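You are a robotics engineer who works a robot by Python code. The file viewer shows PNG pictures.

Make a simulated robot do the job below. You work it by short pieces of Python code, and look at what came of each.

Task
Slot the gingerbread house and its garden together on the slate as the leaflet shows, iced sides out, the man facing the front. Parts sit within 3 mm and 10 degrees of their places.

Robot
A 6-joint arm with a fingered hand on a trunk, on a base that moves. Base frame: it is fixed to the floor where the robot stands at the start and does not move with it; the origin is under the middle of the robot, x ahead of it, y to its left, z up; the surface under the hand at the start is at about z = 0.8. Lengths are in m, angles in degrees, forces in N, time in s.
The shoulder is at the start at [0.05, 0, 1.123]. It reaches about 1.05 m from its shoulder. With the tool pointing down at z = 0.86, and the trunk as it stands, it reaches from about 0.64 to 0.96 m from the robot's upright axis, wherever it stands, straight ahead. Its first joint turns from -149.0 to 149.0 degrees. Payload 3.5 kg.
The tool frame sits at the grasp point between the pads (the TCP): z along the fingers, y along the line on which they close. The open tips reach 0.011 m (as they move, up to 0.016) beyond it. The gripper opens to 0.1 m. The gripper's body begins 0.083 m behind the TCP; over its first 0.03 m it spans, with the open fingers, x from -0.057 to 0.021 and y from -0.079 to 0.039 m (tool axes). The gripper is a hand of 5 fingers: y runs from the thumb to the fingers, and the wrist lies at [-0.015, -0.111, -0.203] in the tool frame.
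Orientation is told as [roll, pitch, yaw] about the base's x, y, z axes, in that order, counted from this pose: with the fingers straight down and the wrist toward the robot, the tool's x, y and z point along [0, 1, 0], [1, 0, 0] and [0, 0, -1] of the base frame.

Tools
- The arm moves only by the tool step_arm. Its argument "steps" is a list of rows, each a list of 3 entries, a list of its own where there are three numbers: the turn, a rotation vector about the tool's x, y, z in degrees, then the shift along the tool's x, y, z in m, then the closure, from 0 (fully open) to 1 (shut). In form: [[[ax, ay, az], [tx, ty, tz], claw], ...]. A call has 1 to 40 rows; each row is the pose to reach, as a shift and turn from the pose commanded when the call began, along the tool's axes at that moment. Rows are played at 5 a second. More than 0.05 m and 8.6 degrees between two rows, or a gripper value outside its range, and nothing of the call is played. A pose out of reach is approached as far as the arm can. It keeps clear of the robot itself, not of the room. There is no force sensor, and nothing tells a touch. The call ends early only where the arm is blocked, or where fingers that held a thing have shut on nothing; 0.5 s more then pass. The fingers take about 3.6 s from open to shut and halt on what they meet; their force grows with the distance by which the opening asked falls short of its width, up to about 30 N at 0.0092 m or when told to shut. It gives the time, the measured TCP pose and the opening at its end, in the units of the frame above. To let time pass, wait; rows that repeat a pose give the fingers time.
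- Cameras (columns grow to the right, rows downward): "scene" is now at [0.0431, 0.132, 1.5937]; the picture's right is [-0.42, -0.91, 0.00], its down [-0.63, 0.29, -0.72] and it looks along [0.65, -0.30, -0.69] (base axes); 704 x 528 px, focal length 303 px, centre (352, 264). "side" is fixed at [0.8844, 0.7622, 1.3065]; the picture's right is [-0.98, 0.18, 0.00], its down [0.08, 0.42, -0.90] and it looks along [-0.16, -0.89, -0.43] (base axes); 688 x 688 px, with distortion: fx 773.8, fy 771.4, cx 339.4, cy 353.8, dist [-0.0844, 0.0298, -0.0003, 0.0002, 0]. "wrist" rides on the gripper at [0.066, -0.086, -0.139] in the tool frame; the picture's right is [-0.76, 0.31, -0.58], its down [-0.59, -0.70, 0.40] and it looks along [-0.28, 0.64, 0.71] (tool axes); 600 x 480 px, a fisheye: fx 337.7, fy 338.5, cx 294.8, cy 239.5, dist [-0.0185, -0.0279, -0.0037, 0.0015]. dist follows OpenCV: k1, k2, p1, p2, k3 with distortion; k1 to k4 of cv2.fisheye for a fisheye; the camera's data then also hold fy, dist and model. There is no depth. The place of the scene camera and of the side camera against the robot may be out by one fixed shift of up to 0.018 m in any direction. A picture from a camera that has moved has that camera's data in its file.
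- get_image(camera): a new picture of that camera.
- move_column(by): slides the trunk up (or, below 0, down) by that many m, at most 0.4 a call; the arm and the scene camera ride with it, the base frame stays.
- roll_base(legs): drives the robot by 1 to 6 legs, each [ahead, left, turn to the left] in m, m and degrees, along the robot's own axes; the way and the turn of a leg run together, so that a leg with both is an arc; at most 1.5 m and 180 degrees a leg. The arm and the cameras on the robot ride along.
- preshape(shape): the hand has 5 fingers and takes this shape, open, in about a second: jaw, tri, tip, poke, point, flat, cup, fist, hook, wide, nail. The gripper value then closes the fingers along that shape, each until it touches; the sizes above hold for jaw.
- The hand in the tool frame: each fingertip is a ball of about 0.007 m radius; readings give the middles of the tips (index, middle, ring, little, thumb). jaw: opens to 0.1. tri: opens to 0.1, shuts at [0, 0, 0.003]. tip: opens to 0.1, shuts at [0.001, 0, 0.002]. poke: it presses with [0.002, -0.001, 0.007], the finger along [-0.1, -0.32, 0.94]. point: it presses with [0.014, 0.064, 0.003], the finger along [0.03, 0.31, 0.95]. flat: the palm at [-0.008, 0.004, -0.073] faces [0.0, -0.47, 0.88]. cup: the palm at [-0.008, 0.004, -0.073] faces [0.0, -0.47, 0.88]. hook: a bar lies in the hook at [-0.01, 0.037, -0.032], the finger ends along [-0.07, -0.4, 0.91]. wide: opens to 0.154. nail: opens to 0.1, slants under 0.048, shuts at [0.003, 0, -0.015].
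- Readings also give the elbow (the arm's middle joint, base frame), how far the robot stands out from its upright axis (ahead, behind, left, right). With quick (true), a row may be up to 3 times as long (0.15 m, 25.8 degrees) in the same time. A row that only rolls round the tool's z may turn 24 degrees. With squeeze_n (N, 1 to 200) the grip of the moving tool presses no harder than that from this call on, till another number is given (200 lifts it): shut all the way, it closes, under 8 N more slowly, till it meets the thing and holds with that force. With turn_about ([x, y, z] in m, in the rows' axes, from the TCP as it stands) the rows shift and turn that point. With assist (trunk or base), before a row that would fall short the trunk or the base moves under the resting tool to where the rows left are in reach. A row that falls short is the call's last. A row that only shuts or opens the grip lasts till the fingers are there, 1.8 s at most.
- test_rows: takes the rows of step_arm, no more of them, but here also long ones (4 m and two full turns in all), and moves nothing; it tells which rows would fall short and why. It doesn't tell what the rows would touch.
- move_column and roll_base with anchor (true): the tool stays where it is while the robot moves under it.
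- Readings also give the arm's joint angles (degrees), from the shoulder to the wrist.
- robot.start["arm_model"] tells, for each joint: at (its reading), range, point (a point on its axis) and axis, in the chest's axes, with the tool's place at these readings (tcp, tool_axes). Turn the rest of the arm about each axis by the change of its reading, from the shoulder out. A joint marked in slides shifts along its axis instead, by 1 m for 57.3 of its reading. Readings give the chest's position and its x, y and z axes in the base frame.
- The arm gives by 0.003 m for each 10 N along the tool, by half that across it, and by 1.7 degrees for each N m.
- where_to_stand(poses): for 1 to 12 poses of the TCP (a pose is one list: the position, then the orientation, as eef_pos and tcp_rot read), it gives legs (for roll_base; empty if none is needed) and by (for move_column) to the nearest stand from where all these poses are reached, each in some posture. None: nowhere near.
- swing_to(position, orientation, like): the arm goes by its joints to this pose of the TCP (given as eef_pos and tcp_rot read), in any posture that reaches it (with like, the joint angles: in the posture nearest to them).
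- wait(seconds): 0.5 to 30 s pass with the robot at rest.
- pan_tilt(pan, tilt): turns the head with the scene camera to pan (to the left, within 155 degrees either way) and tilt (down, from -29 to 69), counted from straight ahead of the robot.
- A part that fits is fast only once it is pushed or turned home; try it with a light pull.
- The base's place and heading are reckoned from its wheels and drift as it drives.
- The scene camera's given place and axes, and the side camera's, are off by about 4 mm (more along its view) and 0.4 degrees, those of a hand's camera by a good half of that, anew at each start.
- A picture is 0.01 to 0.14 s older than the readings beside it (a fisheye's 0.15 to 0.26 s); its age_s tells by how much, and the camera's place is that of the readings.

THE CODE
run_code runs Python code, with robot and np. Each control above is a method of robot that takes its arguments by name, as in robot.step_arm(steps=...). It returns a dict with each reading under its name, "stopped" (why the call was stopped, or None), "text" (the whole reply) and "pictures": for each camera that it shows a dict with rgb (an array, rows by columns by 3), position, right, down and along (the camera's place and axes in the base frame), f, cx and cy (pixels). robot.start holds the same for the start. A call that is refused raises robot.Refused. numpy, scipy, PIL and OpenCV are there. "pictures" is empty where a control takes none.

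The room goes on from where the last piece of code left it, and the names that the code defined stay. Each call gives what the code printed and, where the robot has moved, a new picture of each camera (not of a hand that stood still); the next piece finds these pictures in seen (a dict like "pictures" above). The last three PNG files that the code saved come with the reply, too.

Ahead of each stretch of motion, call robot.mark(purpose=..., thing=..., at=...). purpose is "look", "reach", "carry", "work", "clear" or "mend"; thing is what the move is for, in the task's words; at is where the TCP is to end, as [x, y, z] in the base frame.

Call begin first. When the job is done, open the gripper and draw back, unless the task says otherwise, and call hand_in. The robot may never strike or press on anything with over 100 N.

Request:
begin()

```text
The code runs in /workdir/runs/start0.
clock: 0.0
eef_pos: [0.6809, 0.3546, 1.0881]
tcp_rot: [-0.2, 0.1, 0.1]
finger_gap: 0.1003
shape: jaw
fingertips: [[0.006, 0.0546, -0.0006], [-0.0104, 0.057, 0.0036], [-0.0277, 0.0565, 0.0], [-0.0433, 0.053, -0.0213], [-0.0006, -0.0579, 0.0031]]
joint angles: [-33.1, 105.3, 0.0, 9.3, -20.0, -74.0, 33.2]
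elbow: [0.4889, 0.2842, 1.2691]
trunk travel left (down, up): [-0.618, 0.092]
robot x, y, heading: [0.0024, 0.0006, -0.1]
stands out: [0.752, 0.31, 0.44, 0.31]
chest position: [0.0008, 0.0012, 1.1228]
chest axes: [[1.0, 0.0, -0.0007], [0.0, 1.0, -0.0015], [0.0007, 0.0015, 1.0]]
head pan, tilt: [-24.9, 44.0]
at 0 s; pictures: scene, wrist, side
```

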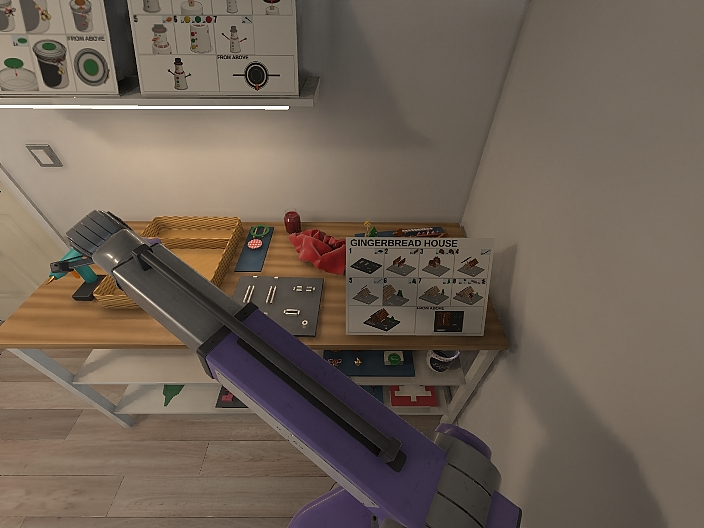

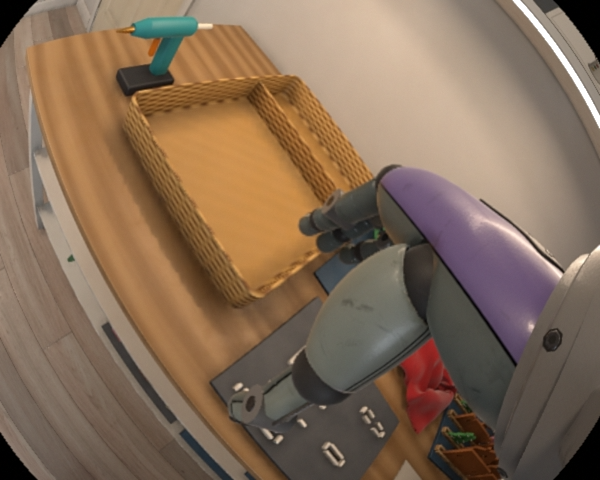

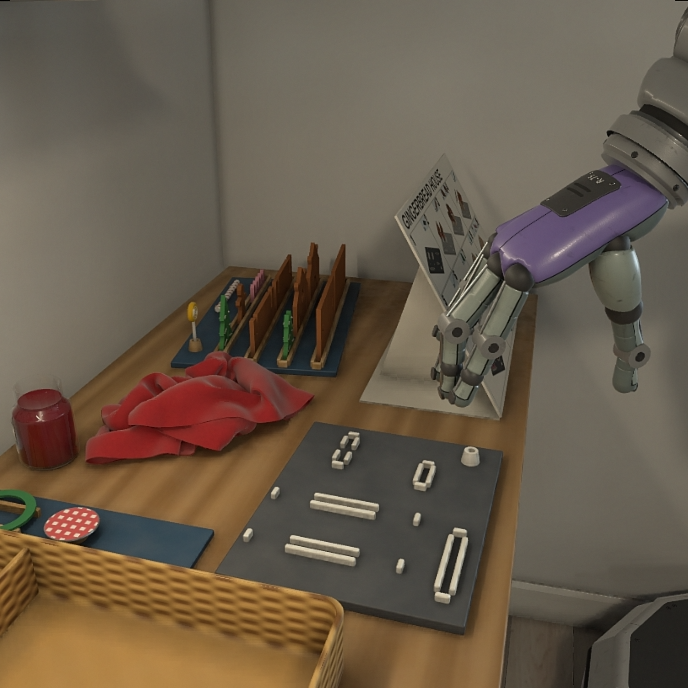

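```python
from PIL import Image
import cv2, json
print(robot.start.keys())
for k,v in robot.start.items():
    if k not in('pictures','text'): print(k,v)
P=robot.start['pictures']
for c in P:
    print(c,{k:v for k,v in P[c].items() if k!='rgb'})
def crop(p,box,s,name):
    rgb=p['rgb'] if isinstance(p,dict) else p
    im=Image.fromarray(np.asarray(rgb).astype(np.uint8)).crop(box)
    im=im.resize((int(im.width*s),int(im.height*s)),Image.LANCZOS); im.save(name)
crop(P['scene'],(335,225,505,345),7,'a.png')
crop(P['side'],(160,225,380,390),5,'b.png')
crop(P['side'],(200,405,520,645),3.5,'c.png')
```

```text
dict_keys(['stopped', 'text', 'clock', 'eef_pos', 'tcp_rot', 'finger_gap', 'shape', 'fingertips', 'joint angles', 'elbow', 'trunk travel left (down, up)', 'robot x, y, heading', 'stands out', 'chest position', 'chest axes', 'head pan, tilt', 'pictures', 'arm_model'])
stopped None
clock 0.0
eef_pos [0.6809, 0.3546, 1.0881]
tcp_rot [-0.2, 0.1, 0.1]
finger_gap 0.1003
shape jaw
fingertips [[0.006, 0.0546, -0.0006], [-0.0104, 0.057, 0.0036], [-0.0277, 0.0565, 0.0], [-0.0433, 0.053, -0.0213], [-0.0006, -0.0579, 0.0031]]
joint angles [-33.1, 105.3, 0.0, 9.3, -20.0, -74.0, 33.2]
elbow [0.4889, 0.2842, 1.2691]
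trunk travel left (down, up) [-0.618, 0.092]
robot x, y, heading [0.0024, 0.0006, -0.1]
stands out [0.752, 0.31, 0.44, 0.31]
chest position [0.0008, 0.0012, 1.1228]
chest axes [[1.0, 0.0, -0.0007], [0.0, 1.0, -0.0015], [0.0007, 0.0015, 1.0]]
head pan, tilt [-24.9, 44.0]
arm_model {'at': [-33.09, 105.28, 0.0, 9.27, -19.97, -73.97, 33.23], 'range': [[-147.0, 147.0], [38.0, 138.0], [0.0, 0.0], [0.0, 19.0], [-164.0, 164.0], [-115.0, 115.0], [-172.0, 172.0]], 'point': [[0.0493, -0.0015, -0.1297], [0.0492, -0.0017, 0.0003], [0.3401, 0.1878, 0.0957], [0.487, 0.2834, 0.1438], [0.487, 0.2834, 0.1438], [0.5678, 0.3361, 0.1703], [0.607, 0.3362, 0.1184]], 'axis': [[0.0007, 0.0015, -1.0], [0.5459, -0.8379, -0.0009], [0.0, 0.0, 0.0], [0.8081, 0.5262, 0.2648], [0.8081, 0.5262, 0.2648], [0.4375, -0.8371, 0.3285], [0.6023, 0.0016, -0.7982]], 'slides': [False, False, False, True, False, False, False], 'tcp': [0.6792, 0.3515, -0.0325], 'tool_axes': [[-0.0001, 1.0, 0.0019], [1.0, 0.0001, 0.0007], [0.0007, 0.0019, -1.0]]}
scene {'position': array([0.0431, 0.132 , 1.5937]), 'right': array([-0.4203, -0.9074,  0.0016]), 'down': array([-0.631 ,  0.291 , -0.7192]), 'along': array([ 0.6521, -0.3033, -0.6948]), 'f': 303.4, 'cx': 352.0, 'cy': 264.0, 'age_s': 0.033}
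wrist {'position': array([0.5938, 0.4208, 1.2275]), 'right': array([ 0.3065, -0.7564,  0.5779]), 'down': array([-0.7038, -0.5888, -0.3975]), 'along': array([ 0.6409, -0.285 , -0.7127]), 'f': 337.7, 'cx': 294.8, 'cy': 239.5, 'fy': 338.5, 'dist': array([-0.0185, -0.0279, -0.0037,  0.0015]), 'model': 'fisheye', 'age_s': 0.25}
side {'position': array([0.8844, 0.7622, 1.3065]), 'right': array([-0.9845,  0.1754,  0.    ]), 'down': array([ 0.0753,  0.4225, -0.9032]), 'along': array([-0.1584, -0.8892, -0.4292]), 'f': 773.8, 'cx': 339.4, 'cy': 353.8, 'fy': 771.4, 'dist': array([-0.0844,  0.0298, -0.0003,  0.0002,  0.    ]), 'model': 'radial', 'age_s': 0.053}
at 0 s; pictures: a.png, b.png, c.png
```

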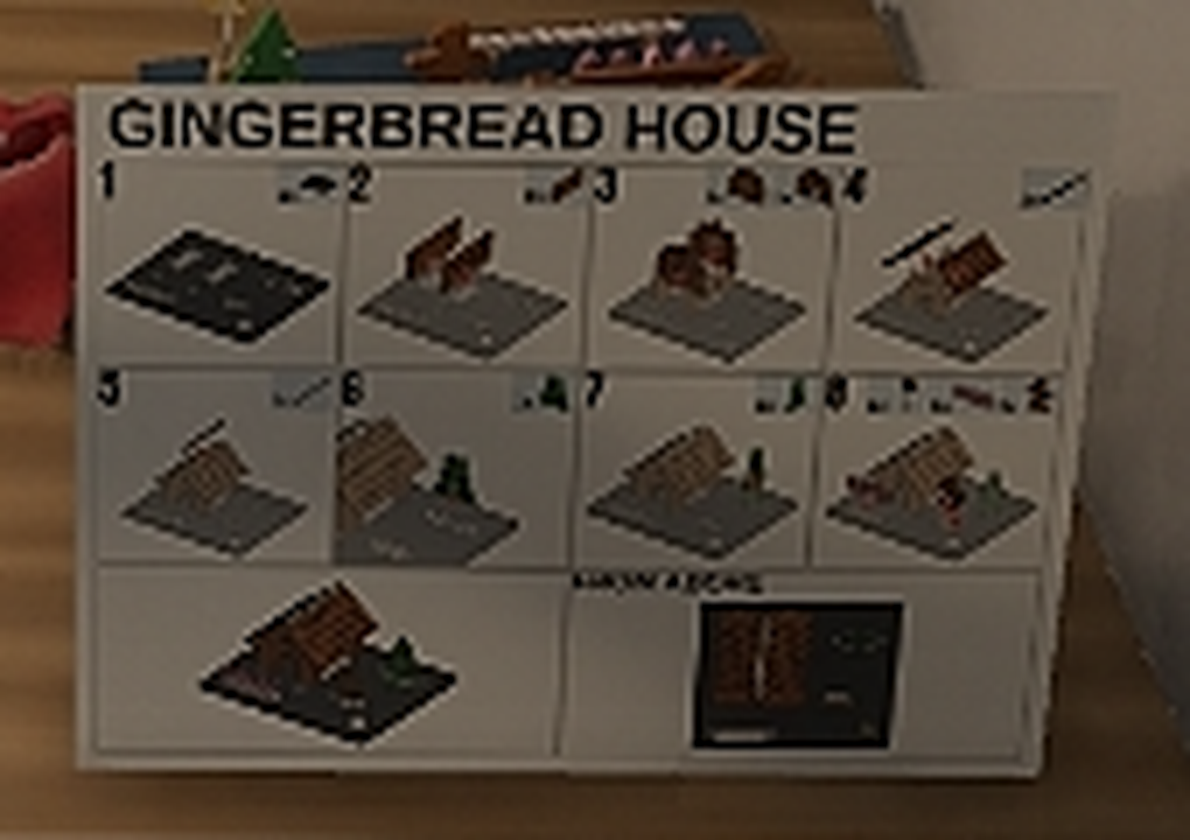

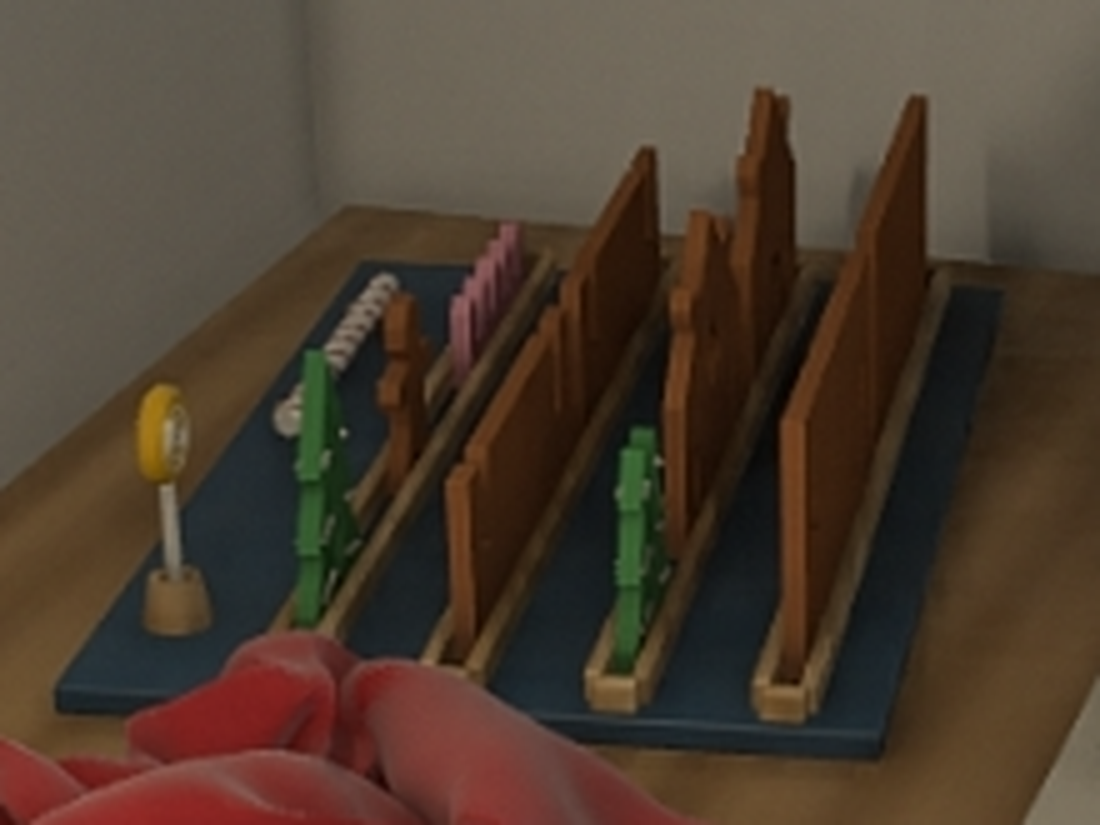

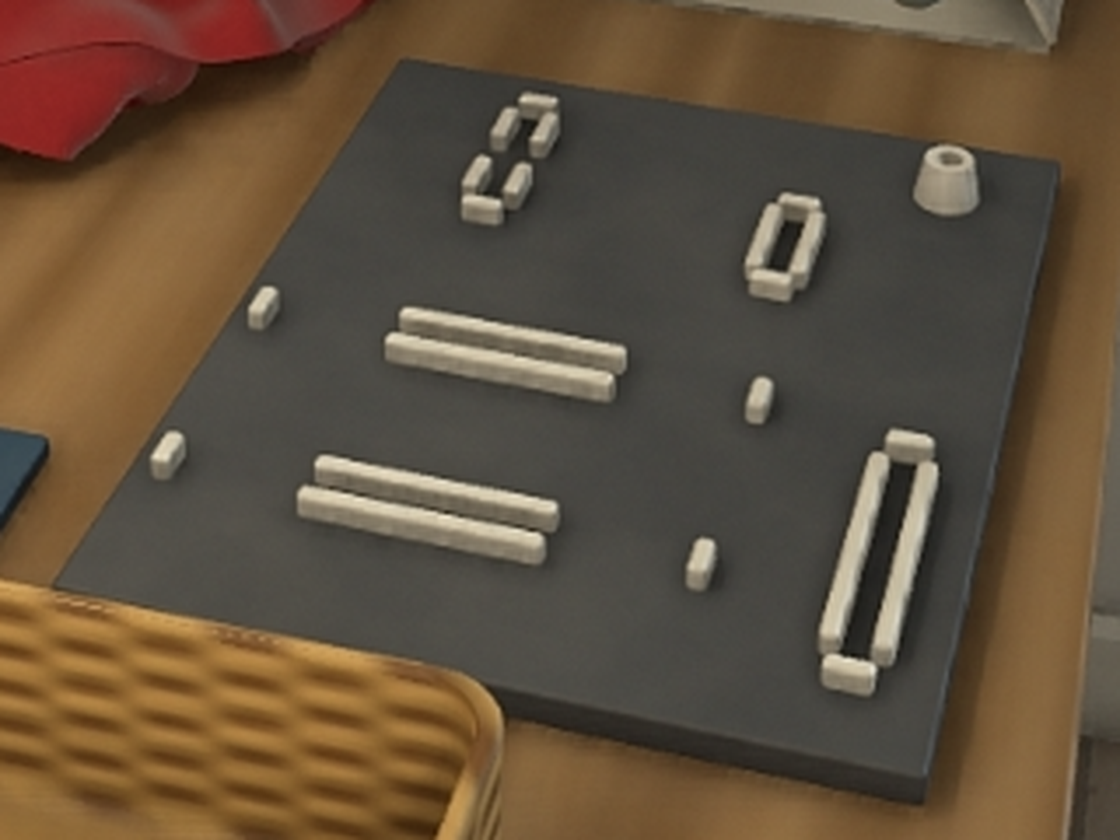

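```python
from scipy.spatial.transform import Rotation as Rot
np.set_printoptions(precision=4,suppress=True,linewidth=160)
def Kof(p): return np.array([[p['f'],0,p['cx']],[0,p.get('fy',p['f']),p['cy']],[0,0,1.]])
def Rof(p):
    M=np.array([p['right'],p['down'],p['along']],float).T
    U,_,Vt=np.linalg.svd(M); return U@Vt
def ray(p,uv):
    uv=np.asarray(uv,float).reshape(-1,1,2); K=Kof(p)
    if p.get('model')=='fisheye': n=cv2.fisheye.undistortPoints(uv,K,np.array(p['dist'],float))
    elif 'dist' in p: n=cv2.undistortPoints(uv,K,np.array(p['dist'],float))
    else: n=cv2.undistortPoints(uv,K,None)
    n=n.reshape(-1,2); d=np.c_[n,np.ones(len(n))]@Rof(p).T
    return d/np.linalg.norm(d,axis=1,keepdims=True)
def proj(p,X):
    X=np.asarray(X,float).reshape(-1,3); c=(X-p['position'])@Rof(p); K=Kof(p)
    if p.get('model')=='fisheye':
        r=np.hypot(c[:,0],c[:,1]); th=np.arctan2(r,c[:,2]); k=p['dist']
        td=th*(1+k[0]*th**2+k[1]*th**4+k[2]*th**6+k[3]*th**8); s=td/np.maximum(r,1e-12)
        x,y=c[:,0]*s,c[:,1]*s
    else:
        x,y=c[:,0]/c[:,2],c[:,1]/c[:,2]
        if 'dist' in p:
            k1,k2,p1,p2,k3=p['dist']; r2=x*x+y*y; g=1+k1*r2+k2*r2**2+k3*r2**3
            x,y=x*g+2*p1*x*y+p2*(r2+2*x*x), y*g+p1*(r2+2*y*y)+2*p2*x*y
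    return np.c_[K[0,0]*x+K[0,2],K[1,1]*y+K[1,2]]
def onz(p,uv,z):
    d=ray(p,uv); t=(z-p['position'][2])/d[:,2]; return p['position']+d*t[:,None]
def onplane(p,uv,p0,n):
    d=ray(p,uv); n=np.asarray(n,float); t=((np.asarray(p0)-p['position'])@n)/(d@n); return p['position']+d*t[:,None]
def tri(obs):
    A=np.zeros((3,3)); b=np.zeros(3)
    for p,uv in obs:
        d=ray(p,uv)[0]; M=np.eye(3)-np.outer(d,d); A+=M; b+=M@p['position']
    X=np.linalg.solve(A,b)
    return X,[np.round(proj(p,X)[0]-uv,1) for p,uv in obs]
def avg(cam,n=8):
    ps=[robot.get_image(camera=cam)['pictures'][cam] for i in range(n)]
    p=dict(ps[-1]); p['rgb']=np.mean([q['rgb'].astype(np.float32) for q in ps],0); return p
r=robot.get_image(camera='side'); print(r['text'])
S0=avg('side'); C0=avg('scene'); W0=avg('wrist')
print(robot.get_image(camera='side')['text'])
print('slate side',onz(S0,[(315,422),(503,451),(465,627),(215,572)],0.81))
print('slate scene',onz(C0,[(324,278),(315,336),(240,276)],0.81))
print('rack',onz(S0,[(171,362),(336,372),(360,283),(232,277)],0.808))
print('leaflet base',onz(S0,[(361,402),(500,419)],0.80), onz(C0,[(346,335),(483,335)],0.8))
print('leaflet top',tri([(S0,(394,217)),(C0,(346,237))]),tri([(S0,(445,155)),(C0,(494,238))]))
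print('table',onz(C0,[(510,346),(464,223),(0,345)],0.8), onz(S0,[(229,266),(502,660),(536,300)],0.8))
print(tri([(S0,(315,422)),(C0,(324,278)),(W0,(399,421))]))
crop(C0,(335,225,505,345),7,'a.png')
crop(W0,(400,370,540,480),7,'b.png')
```

```text
taken
taken
slate side [[ 0.7667 -0.0739  0.81  ]
 [ 0.5574  0.0329  0.81  ]
 [ 0.6911  0.2949  0.81  ]
 [ 0.9009  0.1862  0.81  ]]
slate scene [[ 0.7554 -0.0898  0.81  ]
 [ 0.5443  0.0201  0.81  ]
 [ 0.8901  0.1788  0.81  ]]
rack [[ 0.9498 -0.2863  0.808 ]
 [ 0.7159 -0.2116  0.808 ]
 [ 0.6086 -0.5672  0.808 ]
 [ 0.8418 -0.6431  0.808 ]]
leaflet base [[ 0.6954 -0.1325  0.8   ]
 [ 0.5268 -0.0556  0.8   ]] [[ 0.5146 -0.0678  0.8   ]
 [ 0.3403 -0.445   0.8   ]]
leaflet top (array([ 0.6569, -0.1346,  1.0534]), [array([0. , 0.1]), array([ 0., -0.])]) (array([ 0.4767, -0.5093,  1.0535]), [array([-0.4, -0.7]), array([-0.1,  0.5])])
table [[ 0.2778 -0.4909  0.8   ]
 [ 0.8171 -0.7688  0.8   ]
 [ 0.9106  0.8707  0.8   ]] [[ 0.8438 -0.7328  0.8   ]
 [ 0.6685  0.3275  0.8   ]
 [ 0.3096 -0.4478  0.8   ]]
(array([ 0.765 , -0.0935,  0.8024]), [array([-0.8, -2.6]), array([ 0.1, -0.6]), array([-2.9,  0.7])])
at 0 s; pictures: a.png, b.png
```

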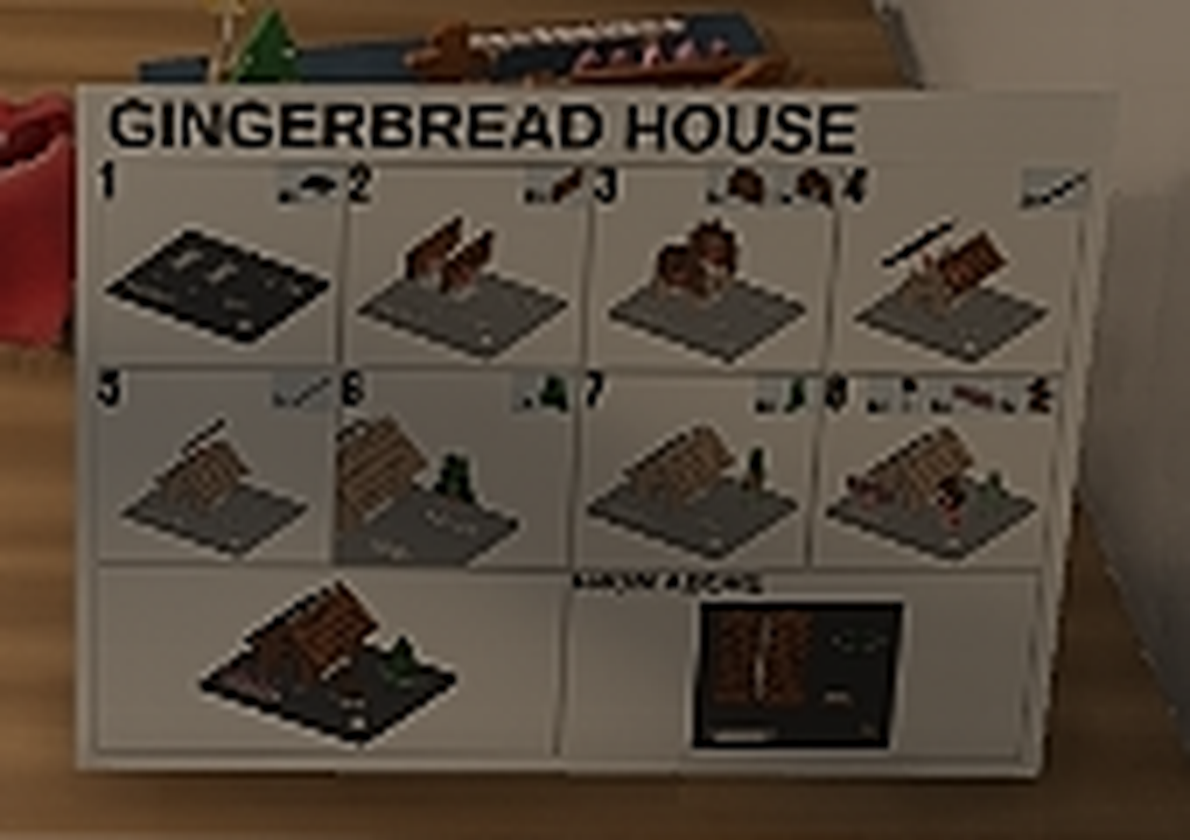

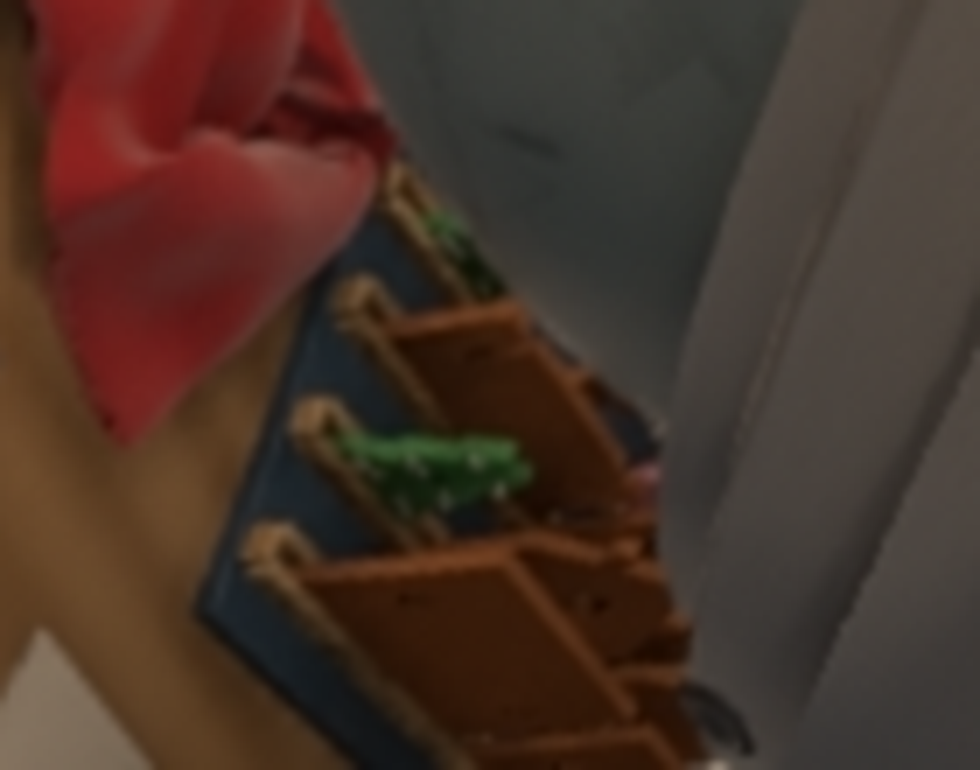

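```python
from scipy.optimize import least_squares, minimize
from PIL import ImageDraw
AM=robot.start['arm_model']
R0=np.array([[0,1,0],[1,0,0],[0,0,-1.]]).T
def RofE(e): return Rot.from_euler('xyz',e,degrees=True).as_matrix()@R0
def EofR(R): return Rot.from_matrix(R@R0.T).as_euler('xyz',degrees=True)
def rv(ax,deg): ax=np.asarray(ax,float); return Rot.from_rotvec(ax/np.linalg.norm(ax)*np.radians(deg)).as_matrix()
def Rz(d): return rv([0,0,1],d)
def Ry(d): return rv([0,1,0],d)
def Rx(d): return rv([1,0,0],d)
def fk(q):
    p=np.array(AM['tcp']); R=np.array(AM['tool_axes']).T
    for i in range(6,-1,-1):
        if i==2: continue
        d=q[i]-AM['at'][i]; ax=np.array(AM['axis'][i]); pt=np.array(AM['point'][i])
        if AM['slides'][i]: p=p+ax*d/57.3
        else: M=rv(ax,d); p=pt+M@(p-pt); R=M@R
    return p,R
WR=np.array([-0.015,-0.111,-0.203]); HAX=np.array([0,0.6018,0.7986])
def ik(p,R,chest,head=0.):
    H=Rz(-head); p=H@(np.asarray(p)-chest); R=H@R
    w=p+R@WR-np.array([0.0492,-0.0017,0.0003]); L=np.linalg.norm(w); f=w/L
    q1=-np.degrees(np.arctan2(f[1],f[0])); q2=90+np.degrees(np.arcsin(f[2])); q4=(L-0.48)*57.3
    h=R@HAX; q6=-np.degrees(np.arccos(np.clip(f@h,-1,1)))
    a6=-np.cross(f,h); a6/=np.linalg.norm(a6)
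    a2=np.cross(f,[0,0,1.]); a2/=np.linalg.norm(a2)
    q5=np.degrees(np.arctan2(np.cross(a2,a6)@f,a2@a6))
    xx=-R[:,0]; q7=np.degrees(np.arctan2(np.cross(a6,xx)@h,a6@xx))
    return np.array([q1,q2,0,q4,q5,q6,q7])
st=robot.start
print(ik(st['eef_pos'],RofE(st['tcp_rot']),np.array(st['chest position'])),st['joint angles'])
def show(p,box,s,name,pts=None,lines=None,gain=1.0,circ=None,grid=0,gamma=1.0):
    rgb=np.clip(255*(np.asarray(p['rgb'],float)*gain/255)**gamma,0,255).astype(np.uint8)
    im=Image.fromarray(rgb).crop(box); im=im.resize((int(im.width*s),int(im.height*s)),Image.BICUBIC)
    d=ImageDraw.Draw(im); T=lambda uv:((uv[0]+PO-box[0])*s,(uv[1]+PO-box[1])*s)
    if grid:
        for x in range((box[0]//grid+1)*grid,box[2],grid):
            X=T((x,0))[0]; d.line([(X,0),(X,8)],fill=(0,255,255)); d.text((X+2,8),str(x),fill=(0,255,255))
            for y in range((box[1]//grid+1)*grid,box[3],grid):
                Y=T((x,y))[1]; d.point([(X,Y),(X+1,Y),(X-1,Y),(X,Y+1),(X,Y-1)],fill=(0,255,255))
        for y in range((box[1]//grid+1)*grid,box[3],grid):
            Y=T((0,y))[1]; d.line([(0,Y),(8,Y)],fill=(0,255,255)); d.text((10,Y-5),str(y),fill=(0,255,255))
    if lines is not None:
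        for L in lines:
            col=L[2] if len(L)>2 else (0,255,0)
            X=np.linspace(L[0],L[1],8); d.line([T(u) for u in proj(p,X)],fill=col)
    if pts is not None:
        for i,u in enumerate(proj(p,pts)):
            x,y=T(u); d.ellipse([x-2,y-2,x+2,y+2],outline=(255,0,0))
    if circ is not None:
        for c,r in circ:
            x,y=T(proj(p,c)[0]); rr=r*p['f']/np.linalg.norm(c-p['position'])*s; d.ellipse([x-rr,y-rr,x+rr,y+rr],outline=(255,255,0))
    if name: im.save(name)
    return im
PO=0.5
p=np.array(st['eef_pos']);R=RofE(st['tcp_rot'])
S0c=dict(S0); S0c['position']=S0['position']+np.array([-0.008,-0.008,-0.003])
circ=[(p+R@np.array(t),0.007) for t in st['fingertips']]+[(p+R@(WR+HAX*k),0.04) for k in (0,0.03,0.06,0.09)]+[(p+R@np.array([0.066,-0.086,-0.139]),0.015)]
show(S0,(400,0,688,440),2.5,'a.png',circ=circ,gain=1.3)
show(C0,(40,180,260,340),5,'b.png',circ=circ,gain=1.3)
print(R@np.array([0.066,-0.086,-0.139])+p, W0['position'])
```

```text
[-33.2119 105.139    0.       9.4097 -20.0962 -74.0294  33.1969] [-33.1, 105.3, 0.0, 9.3, -20.0, -74.0, 33.2]
[0.595  0.4209 1.227 ] [0.5938 0.4208 1.2275]
at 0 s; pictures: a.png, b.png
```

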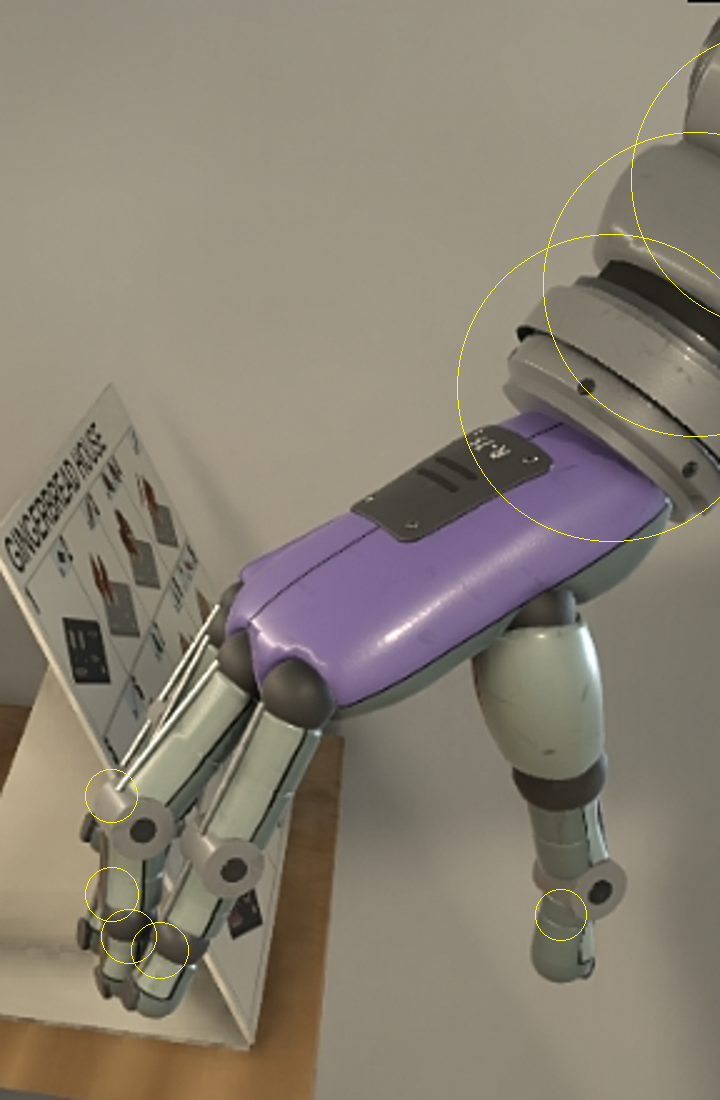

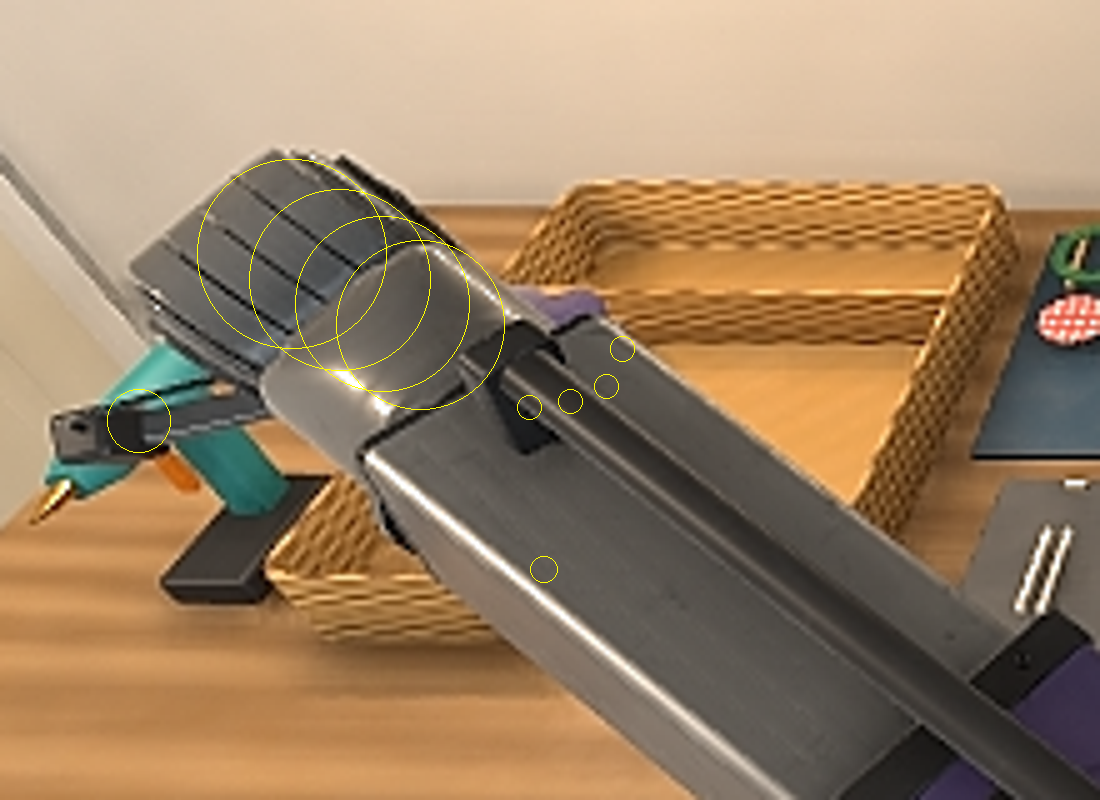

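```python
CAMP=np.array([0.066,-0.086,-0.139])
Rst=RofE(st['tcp_rot']); CAMR=Rst.T@Rof(W0); print(CAMR.T)
def camat(p,R):
    c=dict(W0); M=R@CAMR; c.update(position=np.asarray(p)+R@CAMP,right=M[:,0],down=M[:,1],along=M[:,2]); return c
# obstacles
LF=np.array([[0.5146,-0.0678,0.8],[0.3403,-0.445,0.8],[0.4767,-0.5093,1.0535],[0.6569,-0.1346,1.0534]])
def d_leaf(X):
    e1=LF[1]-LF[0]; L1=np.linalg.norm(e1); e1=e1/L1; e2=LF[3]-LF[0]; e2=e2-e1*(e1@e2); L2=np.linalg.norm(e2); e2=e2/L2
    Y=X-LF[0]; s=np.clip(Y@e1,0,L1); t=np.clip(Y@e2,0,L2)
    return np.linalg.norm(Y-s[:,None]*e1-t[:,None]*e2,axis=1)
SPH=[(WR,0.06),(WR+HAX*0.045,0.04),(WR+HAX*0.08,0.037),((-0.015,-0.03,-0.11),0.033),((0,0.005,-0.087),0.022),((-0.035,0.005,-0.087),0.022),
     (CAMP-0.018*CAMR[:,2],0.026),((0,-0.04,-0.06),0.018),((0,-0.055,-0.025),0.012),((0,-0.058,0.003),0.008),
     ((0.006,0.056,0),0.008),((-0.011,0.057,0.004),0.008),((-0.028,0.058,0),0.008),((-0.043,0.054,-0.021),0.008),((0.01,0.05,-0.035),0.013),((-0.035,0.055,-0.035),0.015)]
SC=np.array([s[0] for s in SPH],float); SR=np.array([s[1] for s in SPH])
def body(p,R,chest):
    X=p+SC@R.T; sh=chest+np.array([0.05,0,0]); w=p+R@WR
    F=np.array([w+(sh-w)*t for t in np.linspace(0.08,0.8,12)])
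    return np.r_[X,F],np.r_[SR,np.full(12,0.055)]
def clr_leaf(p,R,chest):
    X,r=body(p,R,chest); return (d_leaf(X)-r).min()
free=np.zeros((480,600),np.uint8)
cv2.fillPoly(free,[np.array([(5,60),(60,5),(540,5),(595,60),(595,240),(560,250),(480,190),(390,160),(295,210),(300,330),(280,375),(220,400),(240,475),(55,475),(5,410)])],1)
sd=cv2.distanceTransform(np.pad(free,400),cv2.DIST_L2,5)-cv2.distanceTransform(1-np.pad(free,400),cv2.DIST_L2,5)
from scipy.ndimage import map_coordinates
def infree(uv): return map_coordinates(sd,[uv[:,1]+400,uv[:,0]+400],order=1,mode='nearest')
def leafpt(s,t): return (LF[0]*(1-s)+LF[1]*s)*(1-t)+(LF[3]*(1-s)+LF[2]*s)*t
G=np.array([leafpt(s,t) for s in np.linspace(0.02,0.98,5) for t in np.linspace(0.02,0.88,4)])
LO=np.array([-147,38,-1,0,-164,-115,-172.]);HI=np.array([147,138,1,19,164,115,172.])
chest=np.array([0,0,1.21])
def cost(x,v=False):
    p=x[:3];R=RofE(x[3:]*100); c=camat(p,R); uv=proj(c,G); q=ik(p,R,chest)
    U=uv.reshape(5,4,2); a=U[1:,:-1]-U[:-1,:-1]; b=U[:-1,1:]-U[:-1,:-1]; ar=np.abs(a[...,0]*b[...,1]-a[...,1]*b[...,0])
    J=-np.mean(np.log(ar))+0.002*np.sum(np.minimum(infree(uv)-3,0)**2)+1e4*min(clr_leaf(p,R,chest)-0.04,0)**2+np.sum(np.maximum(LO+[3,3,0,.5,5,5,5]-q,0)**2+np.maximum(q-HI+[3,3,0,.5,5,5,5],0)**2)+0.1*np.sum((x[3:]-[0,0,-.2])**2)
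    if v: print(p,x[3:]*100,q,clr_leaf(p,R,chest),np.sqrt(ar.mean()),infree(uv).min(),c['position'])
    return J
for x0 in ([0.6,-0.25,1.2,0,0.3,-0.4],[0.5,-0.35,1.2,-0.3,0.2,-0.6],[0.45,-0.4,1.15,-0.3,0,-1.0]):
    r=minimize(cost,x0,method='Nelder-Mead',options=dict(maxiter=2500,xatol=1e-4,fatol=1e-5)); print(cost(r.x,True))
```

```text
[[-0.7589  0.3041 -0.5758]
 [-0.5862 -0.7041  0.4007]
 [-0.2836  0.6417  0.7126]]
[ 0.3401 -0.3407  1.162 ] [ -0.1872  29.6778 -41.0792] [  51.0818  112.0024    0.        0.495     1.1596 -104.7605   -9.7389] 0.1643924579536764 58.070273835328955 1.3539897 [ 0.3793 -0.2867  1.3252]
-8.048893837736795
[ 0.5376 -0.1202  1.147 ] [-68.2129  60.0814  -0.6809] [ -7.1374  98.5283   0.       2.4253 -48.5759 -99.0131 -54.8214] 0.07662814064806983 59.638624780190334 2.3829412 [0.4881 0.034  1.2167]
-7.95753923795376
[ 0.4817 -0.2987  1.2613] [ -3.3448   0.3639 -42.4281] [ 32.8186 121.5521   0.       0.4495  -8.3938 -85.6656   6.4009] 0.19998567678067028 48.42814388467851 1.922225 [ 0.4687 -0.1867  1.3968]
-7.692112952213917
at 0 s; pictures: none, as the robot has not moved
```

```python
for (s0,s1,t0,t1) in ((0.02,0.5,0.05,0.88),(0.5,0.98,0.05,0.88),(0.25,0.98,0.6,0.88)):
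    G=np.array([leafpt(s,t) for s in np.linspace(s0,s1,5) for t in np.linspace(t0,t1,4)])
    for x0 in ([0.55,-0.15,1.1,0,0.3,-0.3],[0.45,-0.35,1.1,-0.2,0.2,-0.5]):
        r=minimize(cost,x0,method='Nelder-Mead',options=dict(maxiter=2500,xatol=1e-4,fatol=1e-5)); r=minimize(cost,r.x,method='Nelder-Mead',options=dict(maxiter=1500)); print(cost(r.x,True))
```

```text
[ 0.4486 -0.23    1.0112] [ -0.9963  36.6721 -49.7376] [ 32.3179  93.5499   0.       0.4575  -0.8603 -93.4703  16.7692] 0.039661648057882144 65.43391351283606 1.988319 [ 0.5095 -0.196   1.1731]
-8.174845686877216
[ 0.4789 -0.1698  0.982 ] [-19.2259  17.3057 -81.2235] [ 13.4128  89.1083   0.       0.4532 -25.1923 -95.579   57.7895] 0.03977272606314443 73.84876511910643 2.1456122 [ 0.5782 -0.1044  1.1121]
-8.26055739662667
[ 0.3433 -0.4746  0.9657] [ -2.6457 -30.7886  -1.8759] [  78.6746   75.2625    0.        1.013    71.3062  -70.4244 -100.8883] 0.03968157437858582 70.04911823553766 1.6357551 [ 0.2024 -0.3976  1.0384]
-8.4476812670812
[ 0.3474 -0.4266  0.9894] [ 11.8958  15.4715 -37.8297] [ 63.1926  89.6718   0.       0.4813  18.6525 -74.3096 -22.6393] 0.039605611987037076 69.75911544469162 8.0968895 [ 0.3355 -0.3718  1.1566]
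-8.402140776676536
[ 0.4181 -0.2701  0.9821] [ -0.269  40.232 -69.532] [ 40.4221  89.8312   0.       0.4912   1.3851 -92.7585  28.9723] 0.039658103016584914 67.72322926106533 2.2582822 [ 0.4889 -0.2692  1.1436]
-8.308321473255376
[ 0.3978 -0.3424  1.1115] [-20.8198  22.6923 -52.0331] [ 36.893  104.7065   0.       0.4779 -20.1418 -93.2079   1.4267] 0.09535623765150086 45.65699503306826 1.001074 [ 0.4619 -0.2439  1.2429]
-7.580260105859215
at 0 s; pictures: none, as the robot has not moved
```

```python
from scipy.spatial.transform import Slerp
class St: pass
Z=St(); Z.p=np.array(st['eef_pos']); Z.R=RofE([0,0,0]); Z.g=0.; Z.chest=np.array(st['chest position']); Z.head=0.; Z.last=st
LOG=[]
def upd(r,v=True):
    Z.last=r; Z.chest=np.array(r['chest position']); Z.head=r['robot x, y, heading'][2]
    dp=np.array(r['eef_pos'])-Z.p; dr=Rot.from_matrix(RofE(r['tcp_rot'])@Z.R.T).as_rotvec(degrees=True)
    LOG.append((Z.p.copy(),Z.R.copy(),{k:x for k,x in r.items() if k!='pictures'}))
    if v: print('t',r['clock'],'stopped',r['stopped'],'pos',r['eef_pos'],r['tcp_rot'],'gap',r['finger_gap'],'q',r['joint angles'],'chest',r['chest position'],'err mm',np.round(dp*1000,1),'deg',np.round(dr,2))
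def slerp(Ra,Rb,t): return Ra@Rot.from_rotvec(Rot.from_matrix(Ra.T@Rb).as_rotvec()*t).as_matrix()
def ang(Ra,Rb): return np.degrees(Rot.from_matrix(Ra.T@Rb).magnitude())
def W(p=None,R=None,g=None,v=0.04,w=7.5,b=0.04): return dict(p=p,R=R,g=g,v=v,w=w,b=b)
def mix(A,B,t): return (A[0]*(1-t)+B[0]*t,slerp(A[1],B[1],t),A[2]*(1-t)+B[2]*t)
def plan(wps,start=None):
    K=[start or (Z.p,Z.R,Z.g)]
    for w in wps: K.append((K[-1][0] if w['p'] is None else np.asarray(w['p'],float),K[-1][1] if w['R'] is None else w['R'],K[-1][2] if w['g'] is None else w['g']))
    n=len(wps); L=[max(np.linalg.norm(K[i+1][0]-K[i][0]),ang(K[i][1],K[i+1][1])*0.001,1e-6) for i in range(n)]
    D=[K[0]]; V=[]
    for i in range(n):
        t0=0 if i==0 else min(0.5,wps[i-1]['b']/L[i]); t1=1 if i==n-1 else 1-min(0.5,wps[i]['b']/L[i])
        for t in np.linspace(t0,t1,25)[1:]: D.append(mix(K[i],K[i+1],t)); V.append((wps[i]['v'],wps[i]['w']))
        if i<n-1:
            A=mix(K[i],K[i+1],t1); C=mix(K[i+1],K[i+2],min(0.5,wps[i]['b']/L[i+1]))
            for t in np.linspace(0,1,17)[1:]:
                D.append(mix(mix(A,K[i+1],t),mix(K[i+1],C,t),t)); V.append((wps[i]['v']**(1-t)*wps[i+1]['v']**t,wps[i]['w']*(1-t)+wps[i+1]['w']*t))
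    ds=np.array([np.linalg.norm(D[i+1][0]-D[i][0]) for i in range(len(V))]); vv=np.array([x[0] for x in V])
    for i in range(1,len(vv)): vv[i]=min(vv[i],np.sqrt(vv[i-1]**2+2*0.01*ds[i]))
    for i in range(len(vv)-2,-1,-1): vv[i]=min(vv[i],np.sqrt(vv[i+1]**2+2*0.008*ds[i]))
    s=np.r_[0,np.cumsum([max(ds[i]/vv[i],ang(D[i][1],D[i+1][1])/V[i][1],abs(D[i+1][2]-D[i][2])/0.055,1e-9) for i in range(len(V))])]
    S=s[-1]; ta=min(2.5,S); T=S+ta; N=max(1,int(np.ceil(T-0.3)))
    if T/N>1.08: N+=1
    out=[]
    for k in range(1,N+1):
        t=T*k/N
        u=t*t/(2*ta) if t<ta else (S-(T-t)**2/(2*ta) if t>T-ta else t-ta/2)
        j=min(np.searchsorted(s,u),len(s)-1); j=max(j,1); out.append(mix(D[j-1],D[j],np.clip((u-s[j-1])/(s[j]-s[j-1]),0,1)))
    out[-1]=K[-1]
    return out
def rows(P): return [[Rot.from_matrix(Z.R.T@R).as_rotvec(degrees=True).tolist(),(Z.R.T@(p-Z.p)).tolist(),float(np.clip(g,0,1))] for p,R,g in P]
def check(P,chest=None):
    ch=Z.chest if chest is None else chest
    Q=np.array([ik(p,R,ch,Z.head) for p,R,g in P]); c=[clr_leaf(p,R,ch) for p,R,g in P]
    ok=bool((Q>=LO).all() and (Q<=HI).all())
    print('rows',len(P),'ok',ok,'qmin',np.round(Q.min(0),1),'qmax',np.round(Q.max(0),1),'leaf clr',round(min(c),3),'at',int(np.argmin(c)))
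    return ok,min(c)
def go(wps,minclr=0.012,**kw):
    P=plan(wps); ok,c=check(P)
    assert ok and c>minclr,'plan not ok'
    while P:
        A,P=P[:40],P[40:]
        r=robot.step_arm(steps=rows(A),**kw); Z.p,Z.R,Z.g=A[-1]; upd(r)
        if r['stopped']: print(r['text']); raise RuntimeError('stopped')
    return r
pA=np.array([0.485,-0.205,1.03]); RA=RofE([-10,20,-65])
robot.mark(purpose='look',thing='leaflet',at=pA.tolist())
r=robot.move_column(by=0.088); Z.p=Z.p+[0,0,0.088]; upd(r); print(r['text'])
wp=[W([0.58,0.02,1.13],RofE([-5,8,-45]),b=0.12),W(pA,RA)]
P=plan(wp); check(P); print(robot.test_rows(steps=rows(P))['text'])
```

```text
t 1.7 stopped None pos [0.6805, 0.3545, 1.1755] [-0.2, 0.2, 0.1] gap 0.1003 q [-33.1, 105.3, 0.0, 9.3, -20.0, -74.1, 33.2] chest [0.0016, 0.0018, 1.2097] err mm [-0.4 -0.1 -0.6] deg [-0.2  0.2  0.1]
clock: 1.7
eef_pos: [0.6805, 0.3545, 1.1755]
tcp_rot: [-0.2, 0.2, 0.1]
finger_gap: 0.1003
shape: jaw
fingertips: [[0.006, 0.0546, -0.0006], [-0.0104, 0.057, 0.0036], [-0.0277, 0.0565, 0.0], [-0.0433, 0.053, -0.0213], [-0.0006, -0.0579, 0.0031]]
joint angles: [-33.1, 105.3, 0.0, 9.3, -20.0, -74.1, 33.2]
elbow: [0.4871, 0.2873, 1.3555]
trunk travel left (down, up): [-0.706, 0.004]
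robot x, y, heading: [0.0024, 0.0006, -0.1]
stands out: [0.752, 0.31, 0.44, 0.31]
chest position: [0.0016, 0.0018, 1.2097]
chest axes: [[1.0, 0.0, -0.0007], [0.0, 1.0, -0.0015], [0.0007, 0.0015, 1.0]]
head pan, tilt: [-24.9, 44.0]
rows 18 ok False qmin [-33.   95.9   0.   -0.9 -24.9 -91.   33.9] qmax [ 20.5 106.2   0.    9.1 -17.9 -74.5  47.3] leaf clr 0.039 at 17
would fall short: row 12, 13, 14, 15, 16, 17, 18 (row 12: joint 3 at its end (1 is at the shoulder); short by 0.021 m and 2.0 degrees; the last pose is in reach with the trunk moved by -0.1 m; with assist the robot looks for a place from which the rows are in reach)
fingertips at the last pose, as now bent (base frame): [[0.511, -0.25, 1.012], [0.496, -0.259, 1.01], [0.482, -0.268, 1.016], [0.474, -0.276, 1.04], [0.46, -0.156, 1.048]]
at 2 s; pictures: scene, wrist, side
```

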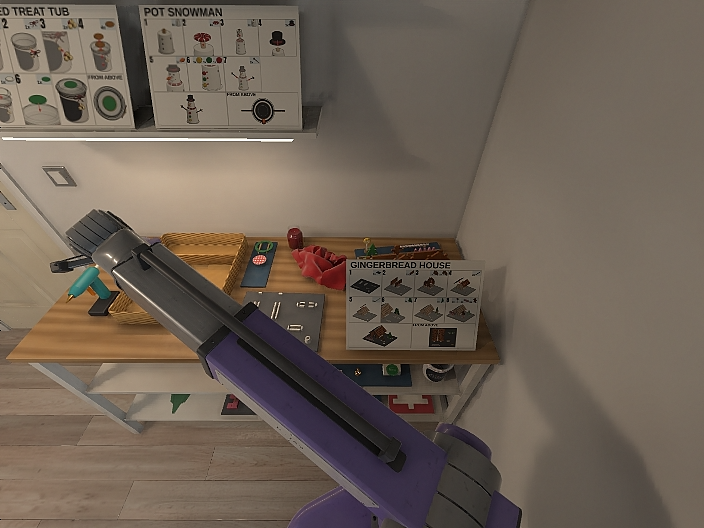

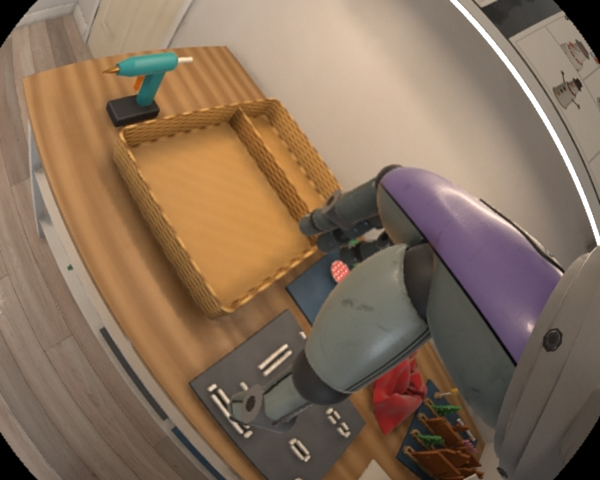

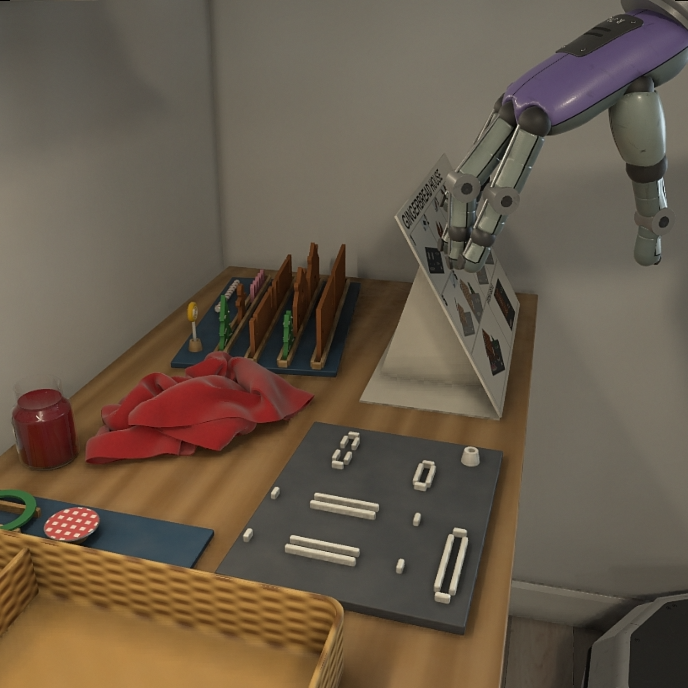

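```python
import pickle
SN={}
def snap(name,n=6,cams=('wrist','side','scene')):
    d={c:avg(c,n) for c in cams}; d['p']=Z.p.copy(); d['R']=Z.R.copy(); d['r']={k:x for k,x in Z.last.items() if k!='pictures'}; SN[name]=d; return d
SN['0']=dict(wrist=W0,side=S0,scene=C0,p=np.array(st['eef_pos']),R=RofE([0,0,0]),r=st)
snap('1')
pA=np.array([0.488,-0.215,1.035]); RA=RofE([-10,22,-67])
wp=[W([0.62,-0.03,1.13],RofE([-5,10,-48]),b=0.12),W(pA,RA)]
P=plan(wp); ok,c=check(P)
if ok and c>0.03:
    robot.mark(purpose='look',thing='leaflet',at=pA.tolist())
    go(wp); d=snap('A',10)
    def rect(p,s0=0,s1=1,t0=0,t1=1,Wd=1400,gain=1.5):
        Hd=int(Wd*(t1-t0)/(s1-s0)*0.707)
        s,t=np.meshgrid(np.linspace(s0,s1,Wd),np.linspace(t1,t0,Hd)); s=s.reshape(-1,1); t=t.reshape(-1,1)
        uv=proj(p,leafpt(s,t)).reshape(Hd,Wd,2).astype(np.float32)
        return Image.fromarray(np.clip(cv2.remap(p['rgb'].astype(np.float32),uv[...,0],uv[...,1],cv2.INTER_CUBIC)*gain,0,255).astype(np.uint8))
    rect(d['wrist'],-0.03,1.03,-0.03,1.03).save('a.png')
```

```text
rows 19 ok True qmin [-32.9  96.4   0.    0.2 -22.8 -91.3  33.7] qmax [ 22.1 105.9   0.    9.1 -16.5 -74.4  44.9] leaf clr 0.037 at 18
rows 19 ok True qmin [-32.9  96.4   0.    0.2 -22.8 -91.3  33.7] qmax [ 22.1 105.9   0.    9.1 -16.5 -74.4  44.9] leaf clr 0.037 at 18
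t 6.0 stopped None pos [0.4876, -0.2157, 1.037] [-9.8, 22.1, -66.7] gap 0.1003 q [22.4, 96.5, 0.0, 0.2, -16.3, -90.9, 38.4] chest [0.0003, 0.0003, 1.2105] err mm [-0.4 -0.7  2. ] deg [ 0.16 -0.13  0.22]
at 6 s; pictures: scene, wrist, side, a.png
```

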